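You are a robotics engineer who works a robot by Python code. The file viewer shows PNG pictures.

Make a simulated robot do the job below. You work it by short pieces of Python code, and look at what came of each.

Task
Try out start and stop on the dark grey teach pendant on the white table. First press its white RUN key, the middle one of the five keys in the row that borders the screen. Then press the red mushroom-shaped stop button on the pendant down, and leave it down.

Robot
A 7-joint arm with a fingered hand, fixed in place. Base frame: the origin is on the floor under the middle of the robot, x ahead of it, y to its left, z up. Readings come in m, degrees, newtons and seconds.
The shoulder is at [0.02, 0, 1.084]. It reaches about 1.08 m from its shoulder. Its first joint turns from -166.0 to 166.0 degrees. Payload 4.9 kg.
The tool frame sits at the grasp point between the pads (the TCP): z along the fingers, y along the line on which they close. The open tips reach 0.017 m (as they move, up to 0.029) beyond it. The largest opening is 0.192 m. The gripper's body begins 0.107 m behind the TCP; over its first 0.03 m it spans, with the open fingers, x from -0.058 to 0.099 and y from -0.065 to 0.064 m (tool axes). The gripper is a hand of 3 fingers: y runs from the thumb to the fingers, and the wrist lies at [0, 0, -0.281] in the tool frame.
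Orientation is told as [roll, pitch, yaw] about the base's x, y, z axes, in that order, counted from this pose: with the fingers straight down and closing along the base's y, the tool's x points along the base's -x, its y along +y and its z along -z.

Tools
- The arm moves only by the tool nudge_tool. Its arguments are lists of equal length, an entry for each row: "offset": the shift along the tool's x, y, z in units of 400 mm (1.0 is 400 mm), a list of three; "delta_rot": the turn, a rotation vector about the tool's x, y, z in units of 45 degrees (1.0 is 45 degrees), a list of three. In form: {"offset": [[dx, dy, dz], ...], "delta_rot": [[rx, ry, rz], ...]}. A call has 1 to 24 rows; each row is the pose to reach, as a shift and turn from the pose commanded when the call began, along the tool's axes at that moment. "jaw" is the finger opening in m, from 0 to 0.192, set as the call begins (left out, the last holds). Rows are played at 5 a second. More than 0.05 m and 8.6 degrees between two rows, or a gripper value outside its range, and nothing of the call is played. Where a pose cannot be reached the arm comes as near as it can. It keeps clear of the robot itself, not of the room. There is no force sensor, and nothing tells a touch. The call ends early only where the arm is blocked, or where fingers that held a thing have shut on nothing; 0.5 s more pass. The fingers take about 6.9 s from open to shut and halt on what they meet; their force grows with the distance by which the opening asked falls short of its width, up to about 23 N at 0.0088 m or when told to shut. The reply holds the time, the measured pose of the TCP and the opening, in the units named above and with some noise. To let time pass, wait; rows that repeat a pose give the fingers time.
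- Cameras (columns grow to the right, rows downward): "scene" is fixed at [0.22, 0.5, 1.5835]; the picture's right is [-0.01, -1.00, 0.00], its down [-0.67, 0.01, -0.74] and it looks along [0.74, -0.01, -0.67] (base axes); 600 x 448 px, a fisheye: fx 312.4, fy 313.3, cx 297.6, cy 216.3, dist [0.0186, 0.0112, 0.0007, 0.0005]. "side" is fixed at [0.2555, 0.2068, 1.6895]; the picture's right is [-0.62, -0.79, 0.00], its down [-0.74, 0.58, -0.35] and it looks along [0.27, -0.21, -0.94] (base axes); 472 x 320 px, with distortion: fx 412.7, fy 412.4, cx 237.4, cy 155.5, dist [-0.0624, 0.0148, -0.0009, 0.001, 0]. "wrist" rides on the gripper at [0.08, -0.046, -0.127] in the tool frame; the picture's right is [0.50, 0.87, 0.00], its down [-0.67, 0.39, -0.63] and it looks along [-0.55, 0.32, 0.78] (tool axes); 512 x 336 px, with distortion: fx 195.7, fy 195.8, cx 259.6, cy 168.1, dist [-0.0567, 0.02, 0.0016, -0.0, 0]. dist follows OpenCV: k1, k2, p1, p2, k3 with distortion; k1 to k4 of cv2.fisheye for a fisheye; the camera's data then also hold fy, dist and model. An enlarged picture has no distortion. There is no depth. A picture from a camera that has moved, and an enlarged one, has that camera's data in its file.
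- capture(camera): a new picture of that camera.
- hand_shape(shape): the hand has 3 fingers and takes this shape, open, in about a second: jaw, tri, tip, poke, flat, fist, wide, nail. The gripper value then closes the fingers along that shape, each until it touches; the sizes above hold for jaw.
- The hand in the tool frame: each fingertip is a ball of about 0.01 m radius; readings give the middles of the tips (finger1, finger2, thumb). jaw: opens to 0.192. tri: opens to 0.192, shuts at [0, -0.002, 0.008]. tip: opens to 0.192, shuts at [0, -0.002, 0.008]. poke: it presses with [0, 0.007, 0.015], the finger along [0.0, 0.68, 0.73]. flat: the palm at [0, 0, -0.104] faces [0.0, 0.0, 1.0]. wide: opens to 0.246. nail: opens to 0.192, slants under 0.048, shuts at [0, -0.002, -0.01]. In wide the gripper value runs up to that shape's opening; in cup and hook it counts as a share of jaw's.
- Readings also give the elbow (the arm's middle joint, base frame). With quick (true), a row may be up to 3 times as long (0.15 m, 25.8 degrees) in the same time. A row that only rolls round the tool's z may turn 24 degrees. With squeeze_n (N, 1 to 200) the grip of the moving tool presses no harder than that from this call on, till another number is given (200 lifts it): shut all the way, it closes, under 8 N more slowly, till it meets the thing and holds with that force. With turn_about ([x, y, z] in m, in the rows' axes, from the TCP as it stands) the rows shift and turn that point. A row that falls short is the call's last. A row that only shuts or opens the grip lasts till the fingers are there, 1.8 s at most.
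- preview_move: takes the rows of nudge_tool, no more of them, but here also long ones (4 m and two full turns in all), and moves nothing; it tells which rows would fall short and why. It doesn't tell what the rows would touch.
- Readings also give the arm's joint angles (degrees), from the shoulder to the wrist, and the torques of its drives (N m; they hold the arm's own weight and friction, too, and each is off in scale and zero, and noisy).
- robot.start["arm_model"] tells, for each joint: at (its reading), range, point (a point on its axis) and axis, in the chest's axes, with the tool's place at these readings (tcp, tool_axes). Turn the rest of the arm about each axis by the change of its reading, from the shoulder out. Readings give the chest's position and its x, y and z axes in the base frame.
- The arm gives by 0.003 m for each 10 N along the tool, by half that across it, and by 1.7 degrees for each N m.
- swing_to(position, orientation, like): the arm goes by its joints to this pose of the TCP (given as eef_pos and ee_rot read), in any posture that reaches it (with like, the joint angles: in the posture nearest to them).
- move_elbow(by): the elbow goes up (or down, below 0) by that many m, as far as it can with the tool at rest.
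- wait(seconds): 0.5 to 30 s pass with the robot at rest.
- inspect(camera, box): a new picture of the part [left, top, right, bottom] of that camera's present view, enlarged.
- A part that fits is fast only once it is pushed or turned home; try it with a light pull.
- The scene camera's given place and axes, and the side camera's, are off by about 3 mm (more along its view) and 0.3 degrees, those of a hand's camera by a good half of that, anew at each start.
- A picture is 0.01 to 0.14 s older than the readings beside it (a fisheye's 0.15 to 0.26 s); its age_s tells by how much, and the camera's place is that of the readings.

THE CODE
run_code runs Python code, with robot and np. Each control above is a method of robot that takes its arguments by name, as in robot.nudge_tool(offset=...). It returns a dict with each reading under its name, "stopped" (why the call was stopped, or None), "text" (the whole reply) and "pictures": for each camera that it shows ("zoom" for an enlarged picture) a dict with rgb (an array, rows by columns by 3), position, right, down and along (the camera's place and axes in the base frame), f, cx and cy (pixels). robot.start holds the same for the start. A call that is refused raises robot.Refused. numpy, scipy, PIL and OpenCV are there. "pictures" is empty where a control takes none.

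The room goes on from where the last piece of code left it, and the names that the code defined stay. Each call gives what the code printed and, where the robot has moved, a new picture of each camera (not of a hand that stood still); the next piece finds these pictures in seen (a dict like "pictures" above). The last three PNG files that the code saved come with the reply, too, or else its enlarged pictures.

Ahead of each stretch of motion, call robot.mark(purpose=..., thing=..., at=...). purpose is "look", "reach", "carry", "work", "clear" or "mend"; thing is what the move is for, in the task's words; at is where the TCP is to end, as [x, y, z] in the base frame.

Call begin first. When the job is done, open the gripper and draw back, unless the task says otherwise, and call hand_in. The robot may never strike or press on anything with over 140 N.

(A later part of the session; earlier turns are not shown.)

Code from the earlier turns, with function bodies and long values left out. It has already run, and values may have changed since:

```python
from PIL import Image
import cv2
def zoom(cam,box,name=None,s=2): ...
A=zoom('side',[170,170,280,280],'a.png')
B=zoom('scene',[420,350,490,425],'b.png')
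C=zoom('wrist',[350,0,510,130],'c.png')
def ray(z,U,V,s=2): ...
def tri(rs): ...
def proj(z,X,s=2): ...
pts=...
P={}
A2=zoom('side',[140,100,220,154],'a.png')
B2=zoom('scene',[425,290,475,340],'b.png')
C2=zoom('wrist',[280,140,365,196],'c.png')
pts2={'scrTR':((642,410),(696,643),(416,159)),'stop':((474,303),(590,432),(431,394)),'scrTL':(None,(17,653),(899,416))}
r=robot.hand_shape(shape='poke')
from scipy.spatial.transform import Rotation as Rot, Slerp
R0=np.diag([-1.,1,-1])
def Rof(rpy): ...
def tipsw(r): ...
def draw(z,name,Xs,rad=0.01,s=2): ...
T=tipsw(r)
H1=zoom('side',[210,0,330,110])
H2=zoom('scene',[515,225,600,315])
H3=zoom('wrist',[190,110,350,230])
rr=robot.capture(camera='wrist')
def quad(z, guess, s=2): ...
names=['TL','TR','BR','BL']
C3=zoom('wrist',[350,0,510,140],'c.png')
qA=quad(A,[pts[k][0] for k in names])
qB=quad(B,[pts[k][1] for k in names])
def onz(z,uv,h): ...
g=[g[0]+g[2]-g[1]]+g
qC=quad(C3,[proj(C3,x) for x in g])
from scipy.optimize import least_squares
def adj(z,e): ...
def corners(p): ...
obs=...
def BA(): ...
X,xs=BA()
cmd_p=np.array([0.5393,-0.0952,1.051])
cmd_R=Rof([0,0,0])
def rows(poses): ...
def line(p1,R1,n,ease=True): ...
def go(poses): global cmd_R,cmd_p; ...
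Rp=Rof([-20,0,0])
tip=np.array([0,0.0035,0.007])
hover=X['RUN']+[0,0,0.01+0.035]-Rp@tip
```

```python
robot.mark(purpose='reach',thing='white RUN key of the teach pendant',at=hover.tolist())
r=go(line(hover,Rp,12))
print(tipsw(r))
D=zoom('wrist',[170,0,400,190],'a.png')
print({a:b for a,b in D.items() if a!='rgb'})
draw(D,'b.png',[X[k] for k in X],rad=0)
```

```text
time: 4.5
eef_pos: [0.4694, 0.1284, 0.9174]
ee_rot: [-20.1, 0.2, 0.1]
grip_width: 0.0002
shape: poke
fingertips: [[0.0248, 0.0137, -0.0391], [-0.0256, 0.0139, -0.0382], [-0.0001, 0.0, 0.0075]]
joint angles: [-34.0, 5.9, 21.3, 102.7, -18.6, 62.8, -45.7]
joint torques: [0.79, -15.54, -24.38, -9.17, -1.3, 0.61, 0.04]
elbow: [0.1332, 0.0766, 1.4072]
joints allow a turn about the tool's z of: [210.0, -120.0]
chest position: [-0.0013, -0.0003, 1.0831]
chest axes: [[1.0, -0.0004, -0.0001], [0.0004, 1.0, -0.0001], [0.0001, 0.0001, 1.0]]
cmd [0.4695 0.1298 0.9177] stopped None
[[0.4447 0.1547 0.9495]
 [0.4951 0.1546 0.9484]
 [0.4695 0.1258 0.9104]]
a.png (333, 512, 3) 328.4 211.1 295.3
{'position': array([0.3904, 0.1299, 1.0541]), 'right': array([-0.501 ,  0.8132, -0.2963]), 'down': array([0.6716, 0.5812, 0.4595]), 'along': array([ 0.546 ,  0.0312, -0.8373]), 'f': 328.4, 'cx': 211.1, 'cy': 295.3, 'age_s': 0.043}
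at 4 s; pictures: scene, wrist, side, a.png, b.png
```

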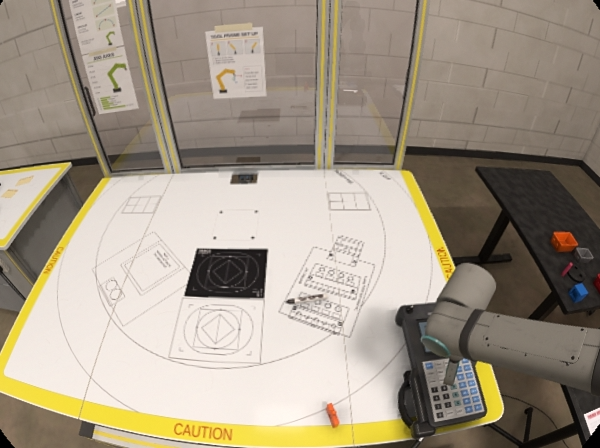

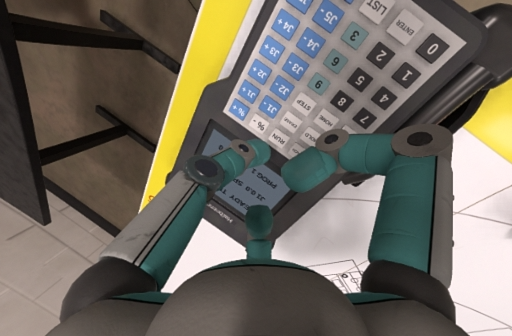

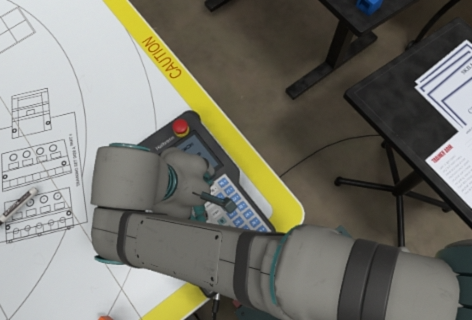

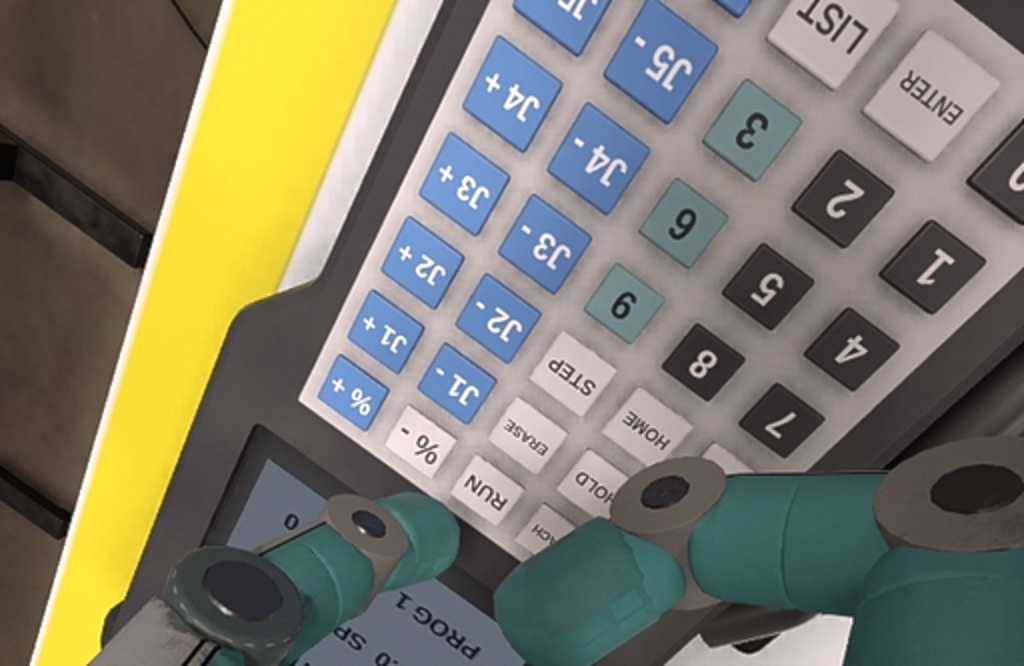

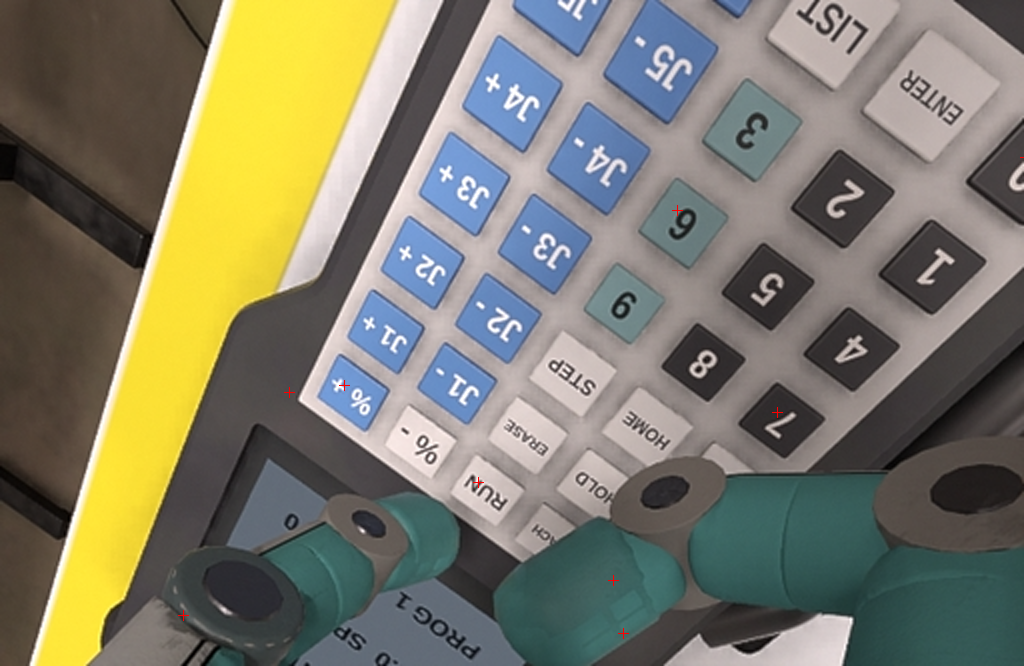

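```python
obs+=[(2,D,k,u) for k,u in {'RUN':(487,491),'%+':(354,393),'6':(684,223),'7':(781,420),'TR':(299,400),'scrBR':(268,459)}.items()]
obs+=[(2,C3,'RUN',(405,570)),(2,C3,'scrBR',(194,568)),(1,B2,'scrBR',(937,1168))]
P['scrBR']=np.array([.51,.07,.86])
X,xs=BA()
Da=adj(D,xs[12:18])
print([ (k,(proj(adj(z,xs[6*i:6*i+6]),X[k])-u).round(1)) for i,z,k,u in obs[-9:]])
print('raw',onz(D,(487,491),0.866),'adj',onz(Da,(487,491),X['RUN'][2]))
E=zoom('wrist',[225,115,305,185])
draw(adj(E,xs[12:18]),'b.png',[tipsw(r)[2],X['RUN']+[0,0,.01],X['RUN']+[0,0,.0445]])
draw(E,'a.png',[tipsw(r)[2]])
```

```text
cost 12.257599925932096 116 cam [-0.6  0.2  0.3 -0.2 -1.  -0.2 -1.7 -0.2  1.   1.1 -1.8  1.3 -0.3 -0.8
 -0.1  0.7  1.3  0.1] pad [ 0.4063  0.1339  0.8603 -0.001   0.1539  0.132  -0.0009 -0.0002]
%+ [0.4696 0.0828 0.862 ] [0.0013 0.001  0.0011]
0 [0.3427 0.1848 0.8622] [0.0013 0.001  0.0011]
6 [0.3848 0.1338 0.8623] [0.0013 0.0009 0.0011]
7 [0.4062 0.1849 0.8622] [0.0012 0.0009 0.0011]
J6+ [0.3424 0.0827 0.8622] [0.0013 0.001  0.0011]
RUN [0.47   0.1335 0.8617] [0.0013 0.001  0.0011]
SHIFT [0.4699 0.1847 0.8618] [0.0013 0.0011 0.0019]
scrBR [0.5101 0.066  0.8565] [0.0013 0.001  0.0011]
scrTL [0.597  0.1816 0.8559] [0.0012 0.001  0.0011]
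scrTR [0.597  0.0656 0.856 ] [0.0013 0.001  0.001 ]
stop [0.6221 0.0824 0.8822] [0.0015 0.0012 0.0016]
[('RUN', array([-0.6, -1.1])), ('%+', array([-0.2, -0.1])), ('6', array([-1.1,  0.7])), ('7', array([-0.1,  0.8])), ('TR', array([ 0.1, -0.3])), ('scrBR', array([ 1. , -0.6])), ('RUN', array([0.2, 0.6])), ('scrBR', array([ 0.4, -0.9])), ('scrBR', array([ 0.1, -0.8]))]
raw [0.4697 0.1344 0.866 ] adj [0.4702 0.1339 0.8617]
None (333, 512, 3) 924.9 230.1 252.7
at 4 s; pictures: b.png, a.png
```

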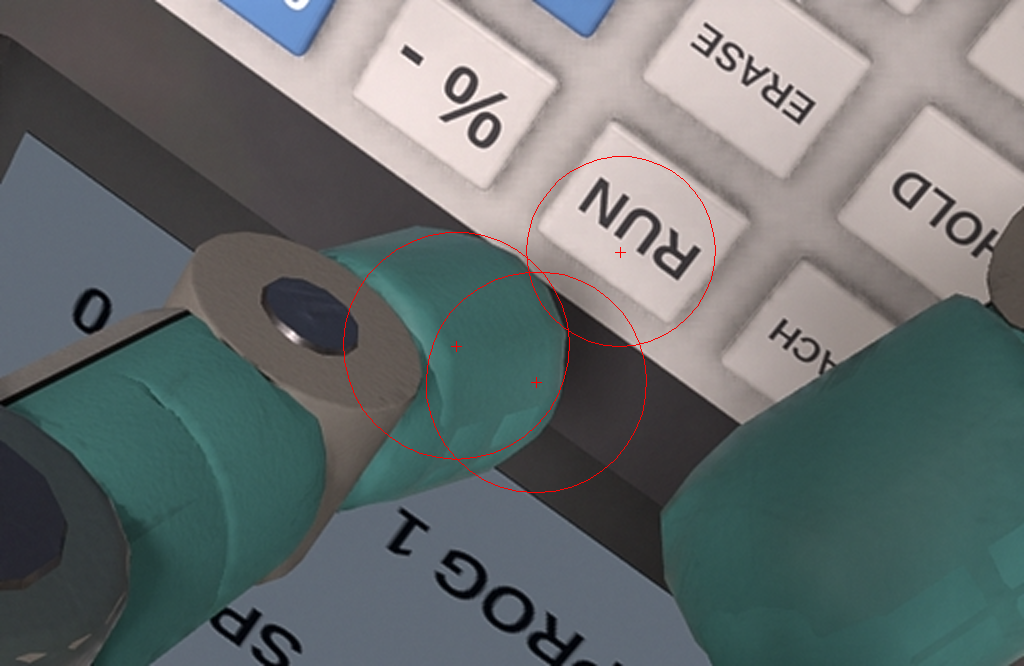

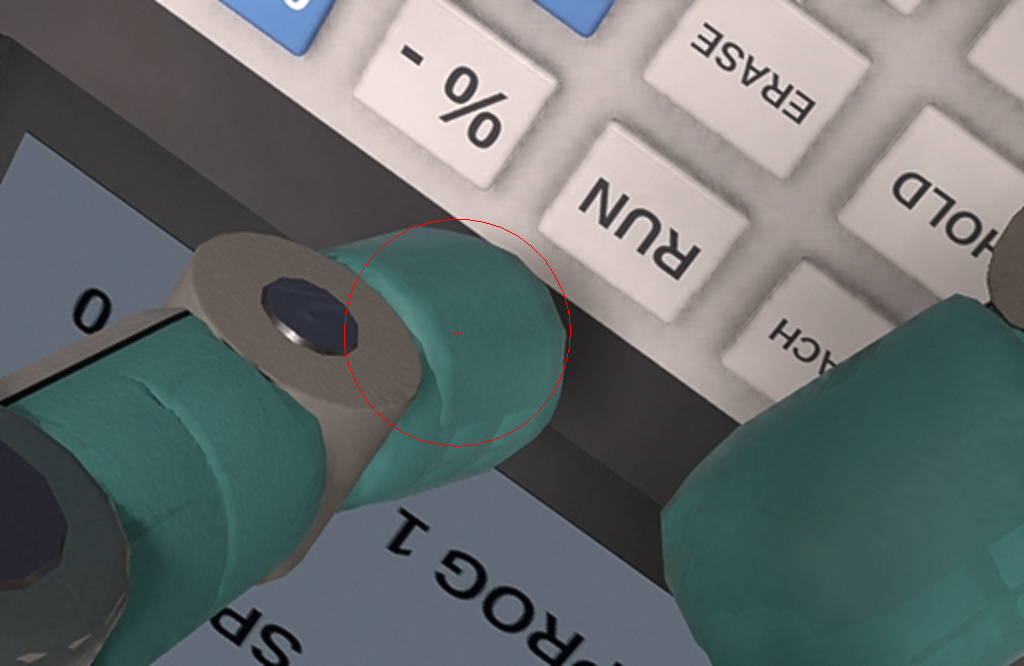

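```python
key=np.array([0.470,0.1330,0.862])
t=tipsw(r)[2]
p1=cmd_p+(key+[0,0,0.01+0.007]-t)
robot.mark(purpose='reach',thing='white RUN key of the teach pendant',at=p1.tolist())
r=go(line(p1,Rp,5)); t=tipsw(r)[2]; print(t)
if np.linalg.norm((t-key)[:2])<0.004:
    d=key+[0,0,0.01-0.0035]-t
    p2=cmd_p+d
    robot.mark(purpose='work',thing='white RUN key of the teach pendant',at=p2.tolist())
    r=go(line(p2,Rp,5)); print(tipsw(r)[2])
E=zoom('wrist',[195,115,315,235])
draw(adj(E,xs[12:18]),'a.png',[tipsw(r)[2]])
S=zoom('side',[140,110,230,190],'b.png')
```

```text
time: 5.9
eef_pos: [0.4712, 0.1371, 0.8864]
ee_rot: [-20.1, 0.3, 0.1]
grip_width: 0.0002
shape: poke
fingertips: [[0.0248, 0.0137, -0.0391], [-0.0256, 0.0139, -0.0382], [-0.0001, 0.0, 0.0075]]
joint angles: [-34.5, 8.8, 22.8, 101.8, -19.0, 59.7, -44.0]
joint torques: [0.47, -16.51, -24.95, -8.84, -1.32, 0.68, 0.04]
elbow: [0.1503, 0.0899, 1.3968]
joints allow a turn about the tool's z of: [210.0, -120.0]
chest position: [-0.0013, -0.0003, 1.0831]
chest axes: [[1.0, -0.0004, -0.0001], [0.0004, 1.0, -0.0001], [0.0001, 0.0001, 1.0]]
cmd [0.47   0.137  0.8863] stopped None
[0.4713 0.1345 0.8794]
time: 7.1
eef_pos: [0.4728, 0.1366, 0.8819]
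ee_rot: [-20.0, -0.1, 0.0]
grip_width: 0.0002
shape: poke
fingertips: [[0.0248, 0.0137, -0.0391], [-0.0256, 0.0139, -0.0382], [0.0003, 0.0004, 0.0065]]
joint angles: [-34.6, 8.9, 23.2, 102.1, -19.3, 58.9, -43.5]
joint torques: [0.07, -11.67, -18.4, -6.62, -0.24, -1.21, 0.1]
elbow: [0.1508, 0.0891, 1.3924]
joints allow a turn about the tool's z of: [210.0, -130.0]
chest position: [-0.0015, -0.0004, 1.0831]
chest axes: [[1.0, -0.0004, 0.0001], [0.0004, 1.0, 0.0], [-0.0001, 0.0, 1.0]]
cmd [0.4687 0.1355 0.8755] stopped None
[0.4725 0.1348 0.8757]
None (333, 512, 3) 537.0 268.7 147.4
b.png (319, 472, 3) 1637.1 444.6 181.3
at 7 s; pictures: scene, wrist, side, a.png, b.png
```

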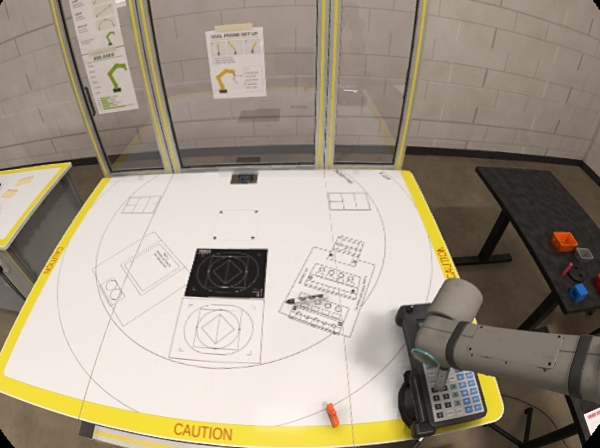

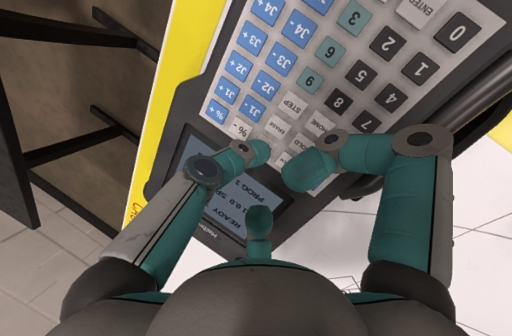

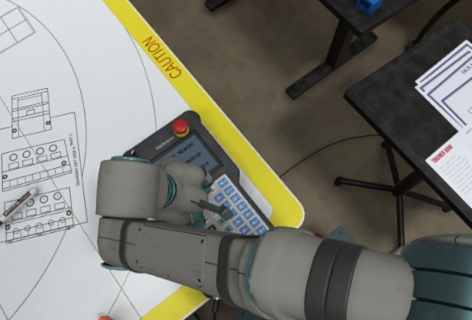

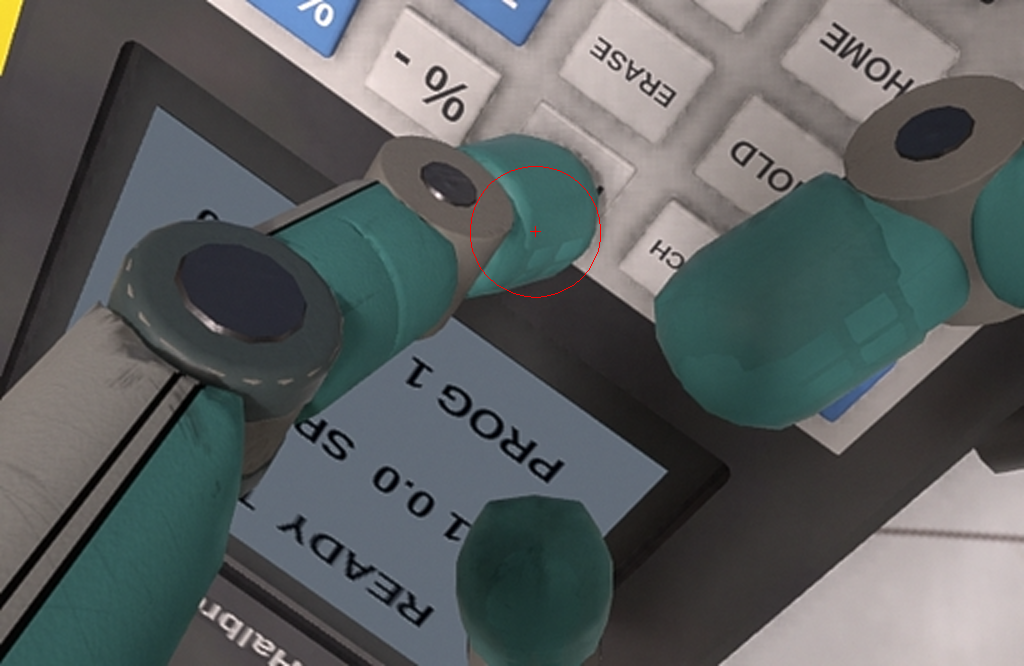

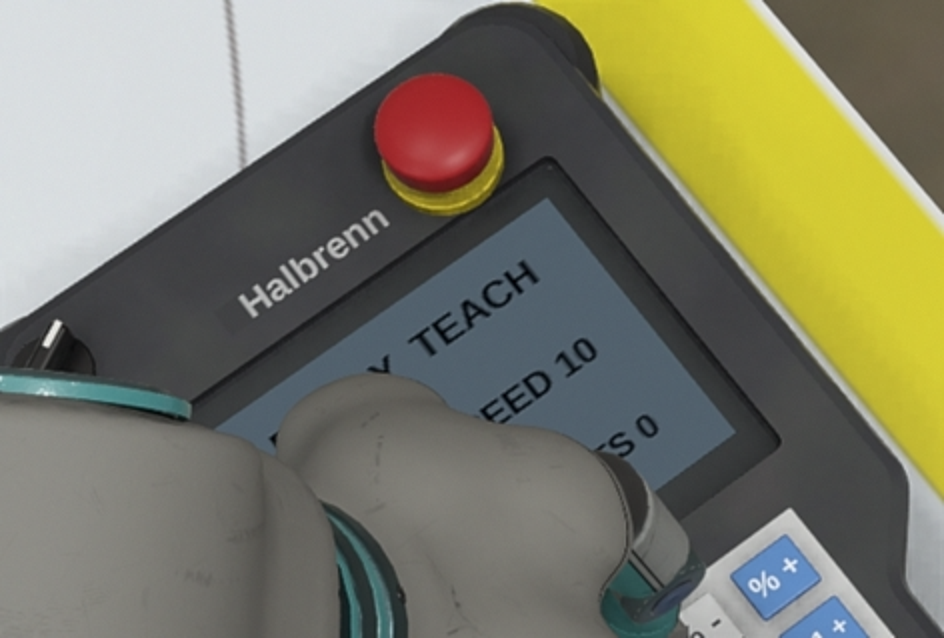

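```python
print(E['position'], np.array(r['eef_pos'])+Rof(r['ee_rot'])@[0.08,-0.046,-0.127], E['along'], Rof(r['ee_rot'])@R0.T@robot.start['pictures']['wrist']['along'])
am=robot.start['arm_model']
def fk(q):
    pt=np.array(am['point']);ax=np.array(am['axis']);tcp=np.array(am['tcp'])
    for i in range(7):
        R=Rot.from_rotvec(ax[i]*np.radians(q[i]-am['at'][i])).as_matrix()
        tcp=pt[i]+R@(tcp-pt[i]);pt[i+1:]=pt[i]+(pt[i+1:]-pt[i])@R.T;ax[i+1:]=ax[i+1:]@R.T
    return tcp+np.array(robot.start['chest position']),np.cross(ax,tcp-pt)
tcp,J=fk(r['joint angles']);print(tcp,fk([-34.5, 8.8, 22.8, 101.8, -19.0, 59.7, -44.0])[0])
print('F',np.linalg.lstsq(J,np.array(r['joint torques'])-[0.47, -16.51, -24.95, -8.84, -1.32, 0.68, 0.04],rcond=None)[:2])
E2=zoom('wrist',[225,108,305,168],'a.png')
E2a=adj(E2,xs[12:18])
kc=[X['RUN']+[a*0.00775+dx,b*0.0095+dy,0.0003] for a in(-1,1) for b in (-1,1) for dx,dy in[(0,0),(0,-.0255),(0,.0255),(-.0212,0)]]
draw(E2a,'b.png',kc,rad=0)
S2=zoom('scene',[420,350,470,400],'c.png')
```

```text
[0.3901 0.1361 1.0176] [0.3926 0.1368 1.0168] [ 0.5467  0.0323 -0.8367] [ 0.549   0.03   -0.8352]
[0.4697 0.136  0.881 ] [0.4709 0.1364 0.8867]
F (array([  2.2031,   1.4711, -14.3246]), array([3.8591]))
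a.png (333, 512, 3) 1075.6 225.7 333.2
c.png (600, 600, 3) 2238.2 -968.2 -1060.7
at 7 s; pictures: a.png, b.png, c.png
```

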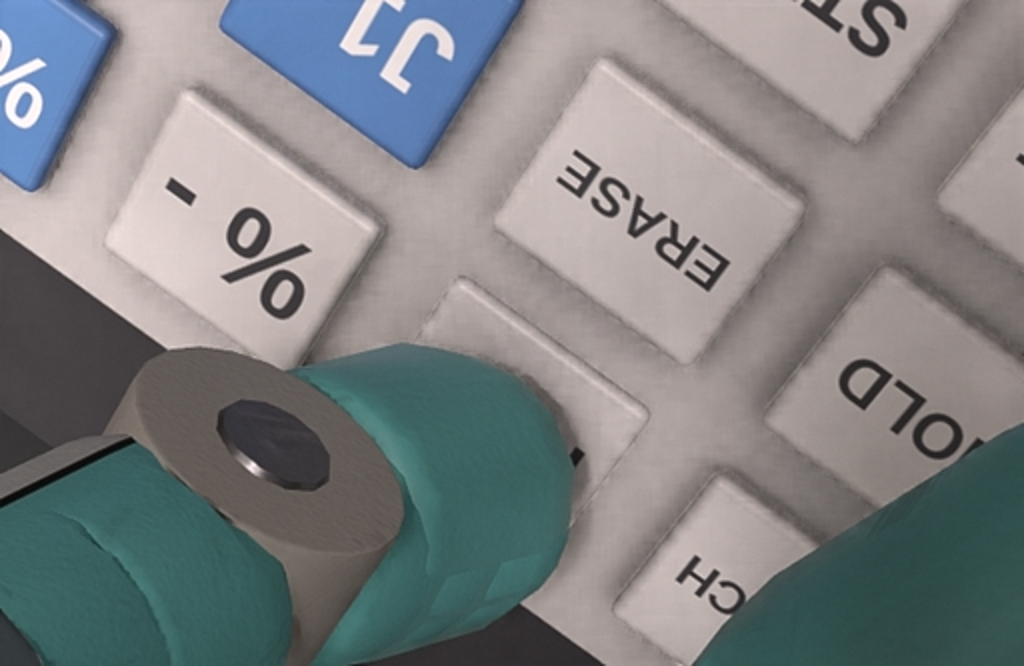

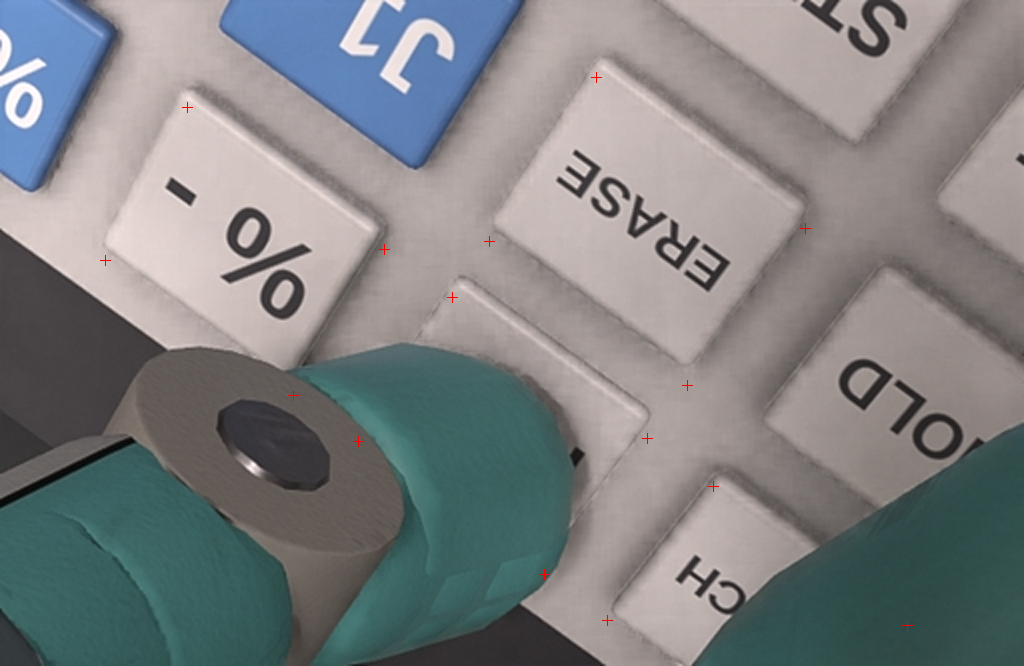

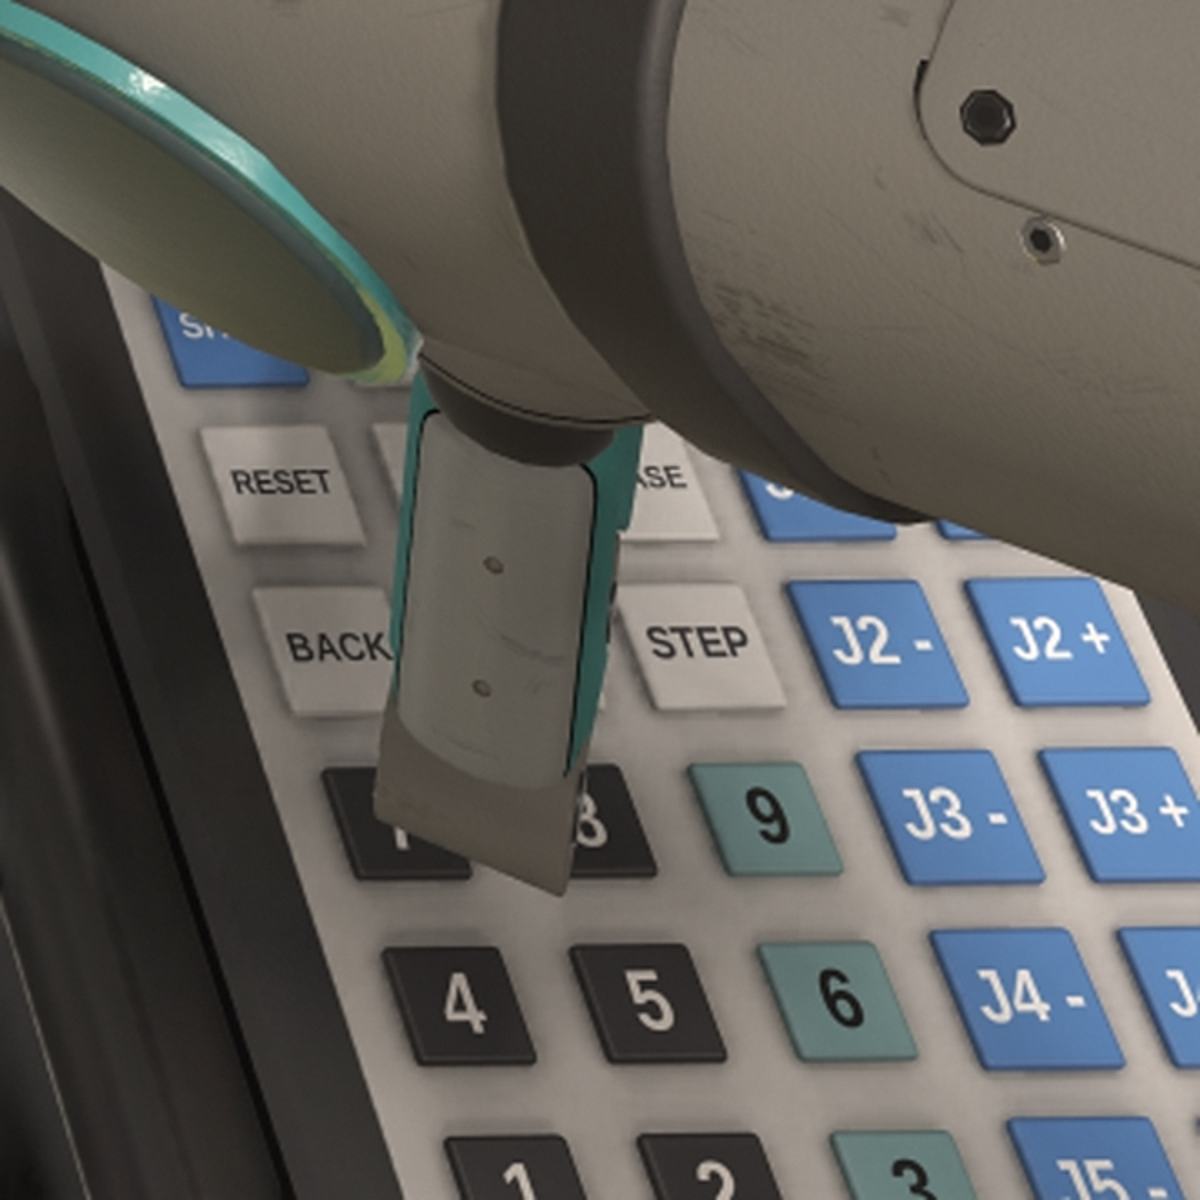

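```python
p3=cmd_p+[0.001,0,0.035]
robot.mark(purpose='clear',thing='white RUN key of the teach pendant',at=p3.tolist())
r=go(line(p3,Rp,4)); print(tipsw(r)[2])
E3=zoom('wrist',[195,105,315,235],'a.png')
S3=zoom('side',[140,110,230,190],'b.png')
```

```text
time: 8.3
eef_pos: [0.4717, 0.1336, 0.9114]
ee_rot: [-19.9, 0.1, 0.0]
grip_width: 0.0002
shape: poke
fingertips: [[0.0248, 0.0137, -0.0391], [-0.0256, 0.0139, -0.0382], [0.0003, 0.0004, 0.0065]]
joint angles: [-34.4, 6.9, 21.7, 101.9, -18.5, 62.3, -45.2]
joint torques: [0.46, -16.27, -24.61, -8.73, -1.35, 0.87, 0.15]
elbow: [0.1379, 0.0815, 1.3995]
joints allow a turn about the tool's z of: [210.0, -120.0]
chest position: [-0.0013, -0.0003, 1.0831]
chest axes: [[1.0, -0.0004, -0.0001], [0.0004, 1.0, -0.0001], [0.0001, 0.0001, 1.0]]
cmd [0.4697 0.1355 0.9105] stopped None
[0.4714 0.1318 0.9052]
a.png (333, 512, 3) 495.4 267.7 161.7
b.png (319, 472, 3) 1637.1 444.6 181.3
at 8 s; pictures: scene, wrist, side, a.png, b.png
```

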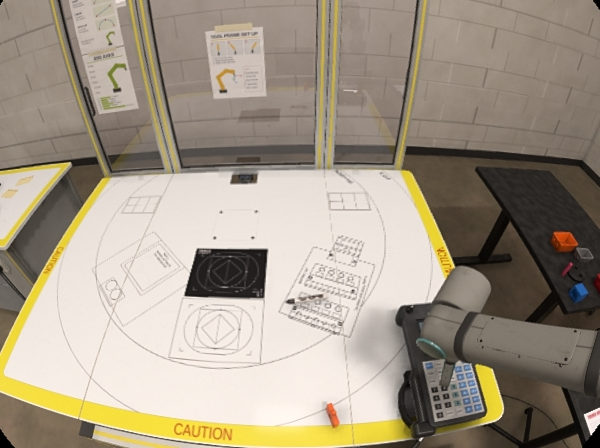

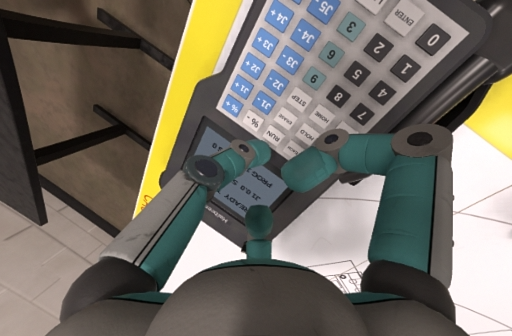

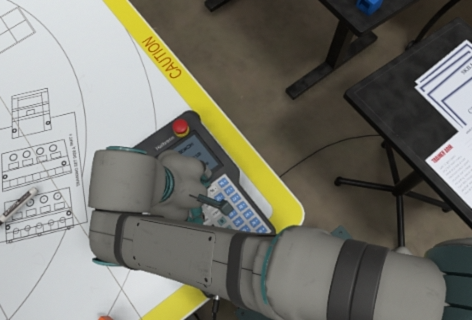

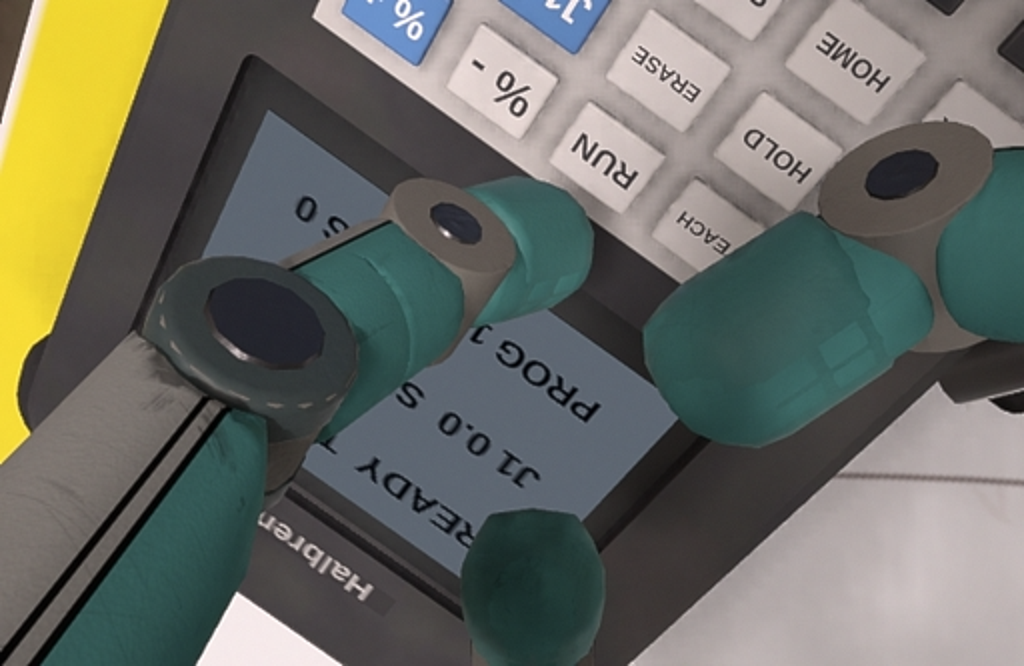

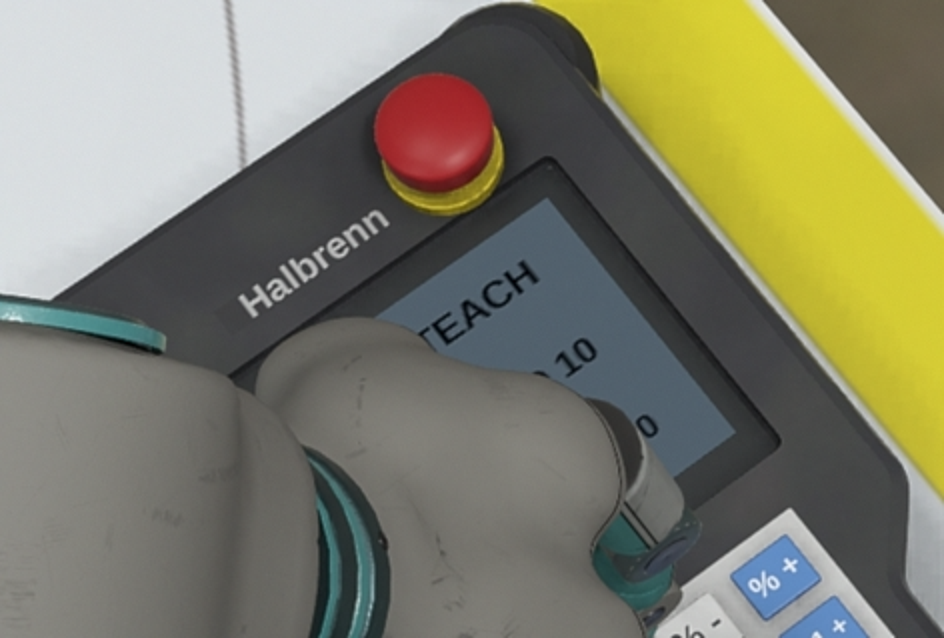

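```python
E4=zoom('wrist',[232,100,312,160])
def rect(z,h,c,half=(0.035,0.045),res=0.0001):
    xx=np.arange(half[0],-half[0],-res)+c[0];yy=np.arange(half[1],-half[1],-res)+c[1]
    G=np.stack(np.broadcast_arrays(xx[:,None],yy[None,:],h),-1)-z['position']
    a=G@z['along'];u=z['cx']+z['f']*(G@z['right'])/a;v=z['cy']+z['f']*(G@z['down'])/a
    return cv2.remap(z['rgb'],u.astype(np.float32),v.astype(np.float32),cv2.INTER_CUBIC)
c=X['RUN']+[-0.008,0,0]
I1=rect(adj(E2,xs[12:18]),0.862,c,(0.028,0.045));I2=rect(adj(E4,xs[12:18]),0.862,c,(0.028,0.045))
Image.fromarray(np.vstack([I1,I2])).save('a.png')
for I in (I1,I2):
    g=I.astype(float).mean(2)
    for nm,c0,c1 in (('TEACH',240,280),('RUN',380,520),('%-',640,780)):
        pr=g[230:320,c0:c1].mean(1);d=np.diff(pr);print(nm,230+np.argmin(d),230+np.argmax(pr),end=' | ')
    print()
print(E2['position'],E4['position'])
```

```text
None (333, 512, 3) 1071.0 187.0 376.9
TEACH 289 230 | RUN 297 290 | %- 291 284 | 
TEACH 280 274 | RUN 281 275 | %- 282 276 | 
[0.3901 0.1361 1.0176] [0.392  0.1356 1.0471]
at 8 s; pictures: a.png
```

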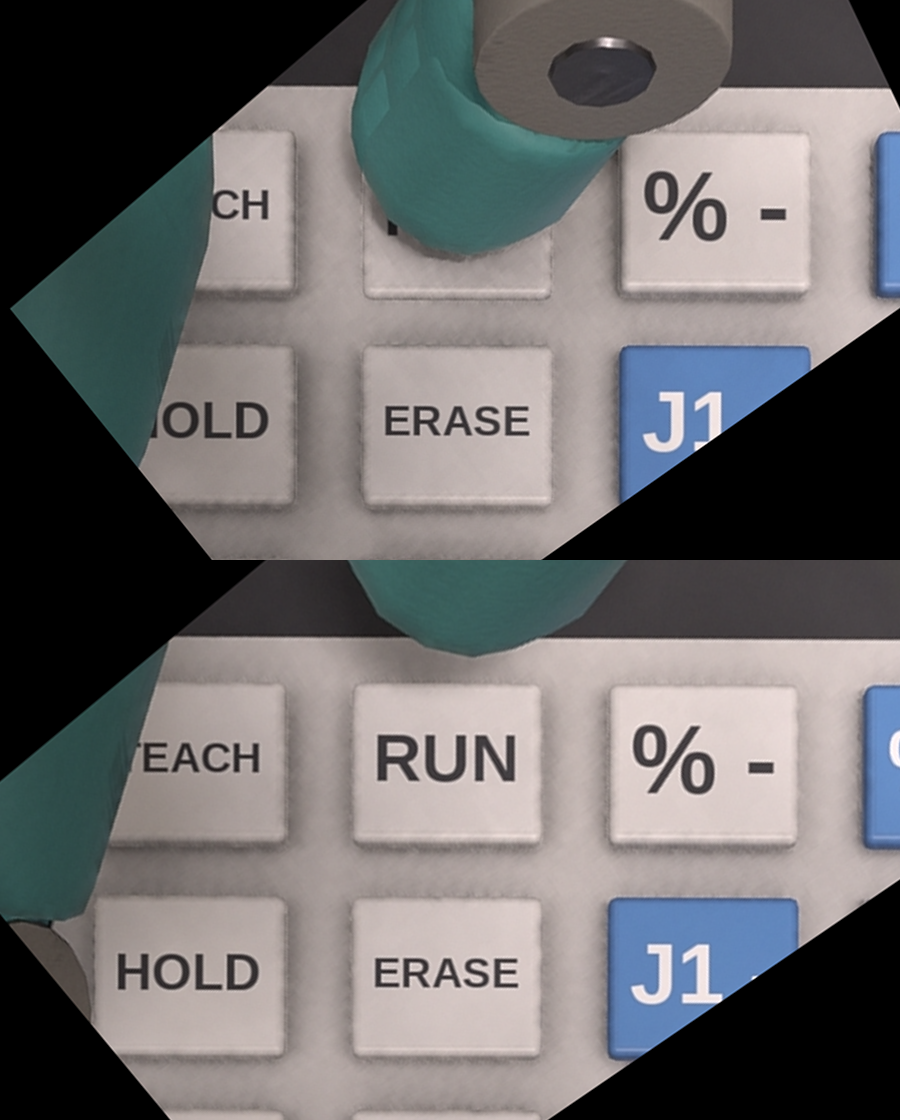

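```python
# refine the cap's middle from the red silhouettes
rs=[]
for i,z in enumerate((A2,B2,C2)):
    a=z['rgb'].astype(int);m=((a[...,0]>1.7*a[...,1])&(a[...,0]>60)).astype(np.uint8)
    cs=max(cv2.findContours(m,cv2.RETR_EXTERNAL,cv2.CHAIN_APPROX_NONE)[0],key=cv2.contourArea);M=cv2.moments(cs)
    rs.append(ray(adj(z,xs[6*i:6*i+6]),M['m10']/M['m00'],M['m01']/M['m00'],s=1))
cap=tri(rs);print(cap);cap=cap[0]
assert np.linalg.norm(cap[:2]-X['stop'][:2])<0.004
tipv=Rp@np.array(r['fingertips'][2])
p4=np.array([cap[0]-0.001,cap[1]-0.001,0.912])-tipv
robot.mark(purpose='reach',thing='red mushroom stop button of the teach pendant',at=p4.tolist())
ps=line(p4,Rp,9)
ps=[(p+[0,0,0.014*np.sin(np.pi*(i+1)/9)],R) for i,(p,R) in enumerate(ps)]
print(robot.preview_move(**rows(ps))['text'])
r=go(ps);r_h=r;print(tipsw(r)[2])
F=zoom('wrist',[215,105,315,195])
draw(adj(F,xs[12:18]),'a.png',[tipsw(r)[2],cap,X['scrTR']],rad=0)
S4=zoom('side',[140,100,220,154],'b.png')
```

```text
(array([0.6218, 0.0822, 0.8781]), [np.float64(0.3), np.float64(0.2), np.float64(0.1)])
every row is in reach
fingertips at the last pose, as now bent (base frame): [[0.597, 0.109, 0.951], [0.647, 0.109, 0.951], [0.622, 0.08, 0.913]]
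time: 10.5
eef_pos: [0.6209, 0.0828, 0.9161]
ee_rot: [-20.0, 0.2, 0.1]
grip_width: 0.0002
shape: poke
fingertips: [[0.0248, 0.0137, -0.0391], [-0.0256, 0.0139, -0.0382], [0.0003, 0.0004, 0.0065]]
joint angles: [-22.4, 26.9, 16.2, 78.5, -19.9, 67.7, -58.5]
joint torques: [0.0, -21.72, -28.16, -9.93, -1.73, 0.5, 0.05]
elbow: [0.2363, 0.0908, 1.3489]
joints allow a turn about the tool's z of: [230.0, -110.0]
chest position: [-0.0013, -0.0003, 1.0831]
chest axes: [[1.0, -0.0004, -0.0001], [0.0004, 1.0, -0.0001], [0.0001, 0.0001, 1.0]]
cmd [0.6211 0.0831 0.9182] stopped None
[0.6206 0.081  0.9099]
None (333, 512, 3) 717.7 235.7 233.8
b.png (319, 472, 3) 2420.4 573.8 327.0
at 11 s; pictures: scene, wrist, side, a.png, b.png
```

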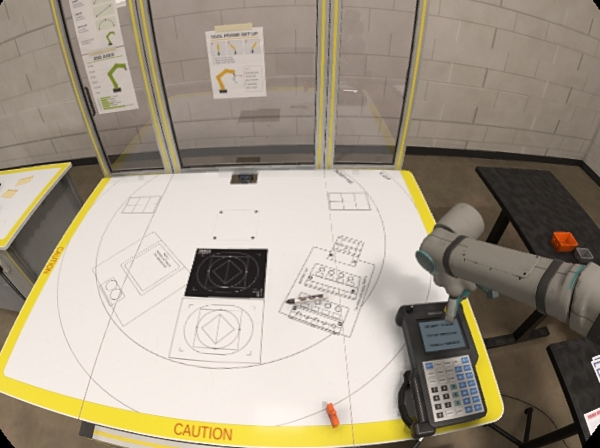

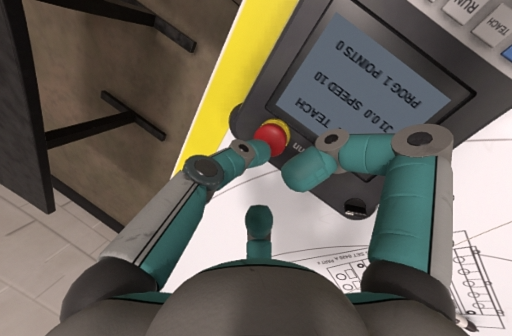

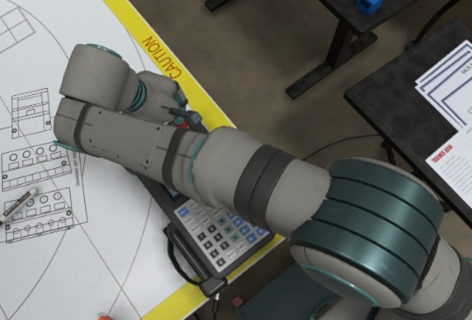

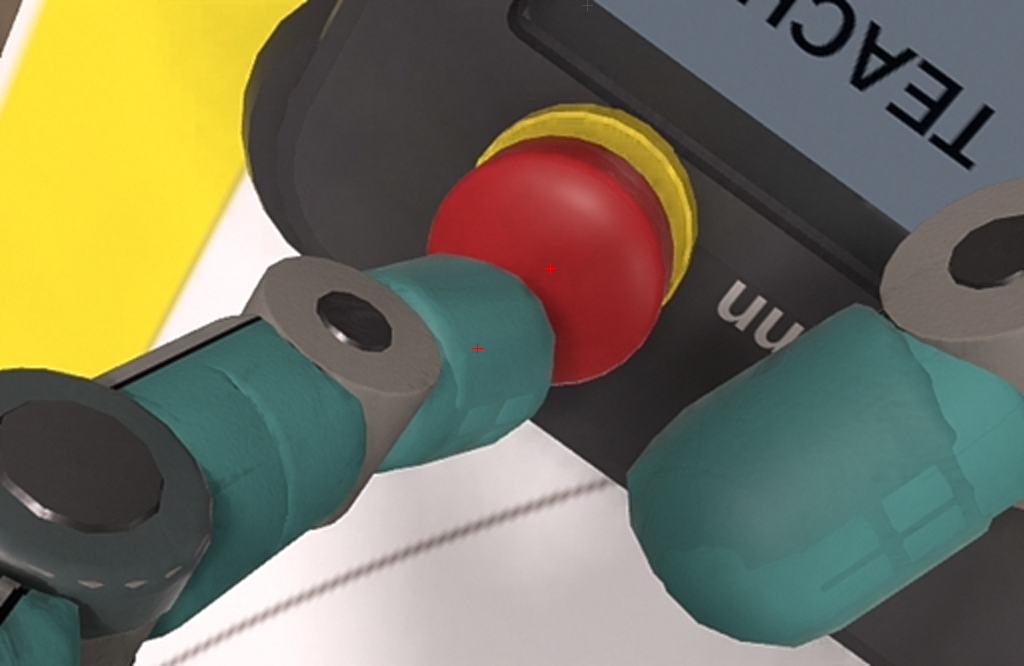

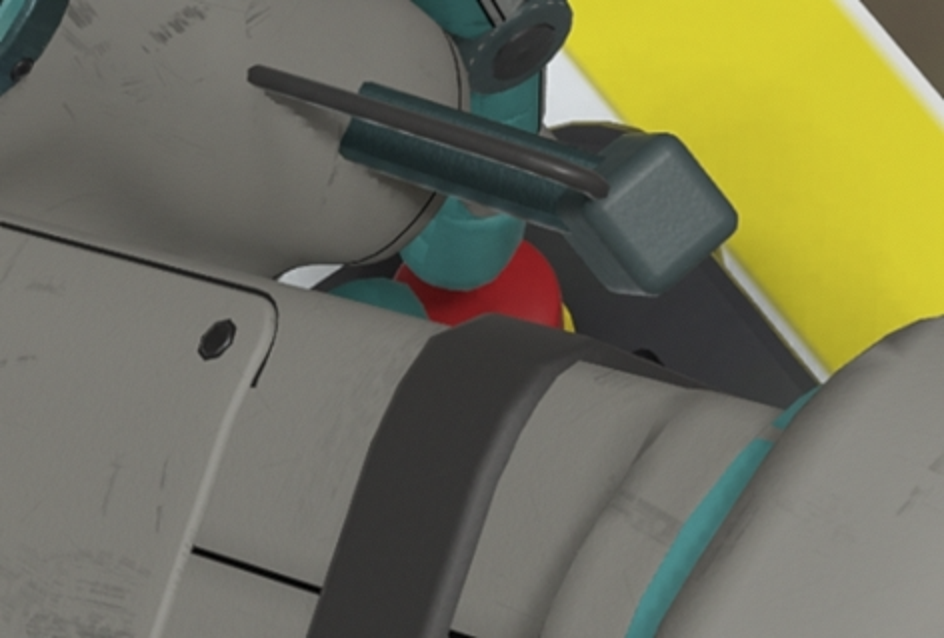

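```python
p5=cmd_p+[0,0,-0.029]
robot.mark(purpose='work',thing='red mushroom stop button of the teach pendant',at=p5.tolist())
r=go(line(p5,Rp,8));print(tipsw(r)[2])
tcp,J=fk(r['joint angles']);print(tcp,'F',np.linalg.lstsq(J,np.array(r['joint torques'])-r_h['joint torques'],rcond=None)[:2])
F2=zoom('wrist',[215,105,315,195])
draw(adj(F2,xs[12:18]),'a.png',[tipsw(r)[2],cap,X['scrTR']],rad=0)
S5=zoom('scene',[410,290,480,360],'b.png',s=1)
S6=zoom('side',[140,100,220,154],'c.png')
```

```text
time: 12.4
eef_pos: [0.6237, 0.0841, 0.9001]
ee_rot: [-20.1, -0.2, -0.2]
grip_width: 0.0002
shape: poke
fingertips: [[0.0248, 0.0137, -0.0391], [-0.025, 0.0154, -0.0391], [0.0001, 0.0002, 0.0078]]
joint angles: [-22.5, 27.8, 17.1, 78.7, -20.4, 65.7, -57.4]
joint torques: [0.22, -13.59, -18.08, -6.12, 0.5, -2.32, 0.18]
elbow: [0.2411, 0.0903, 1.343]
joints allow a turn about the tool's z of: [230.0, -110.0]
chest position: [-0.0016, -0.0004, 1.0831]
chest axes: [[1.0, -0.0004, 0.0003], [0.0004, 1.0, 0.0], [-0.0003, 0.0, 1.0]]
cmd [0.6211 0.0831 0.8892] stopped None
[0.6236 0.0816 0.8927]
[0.6219 0.0837 0.8991] F (array([  4.0083,   0.5848, -17.9893]), array([10.1468]))
None (333, 512, 3) 717.7 235.7 233.8
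b.png (600, 600, 3) 1842.2 -703.9 -442.2
c.png (319, 472, 3) 2420.4 573.8 327.0
at 12 s; pictures: scene, wrist, side, a.png, b.png, c.png
```

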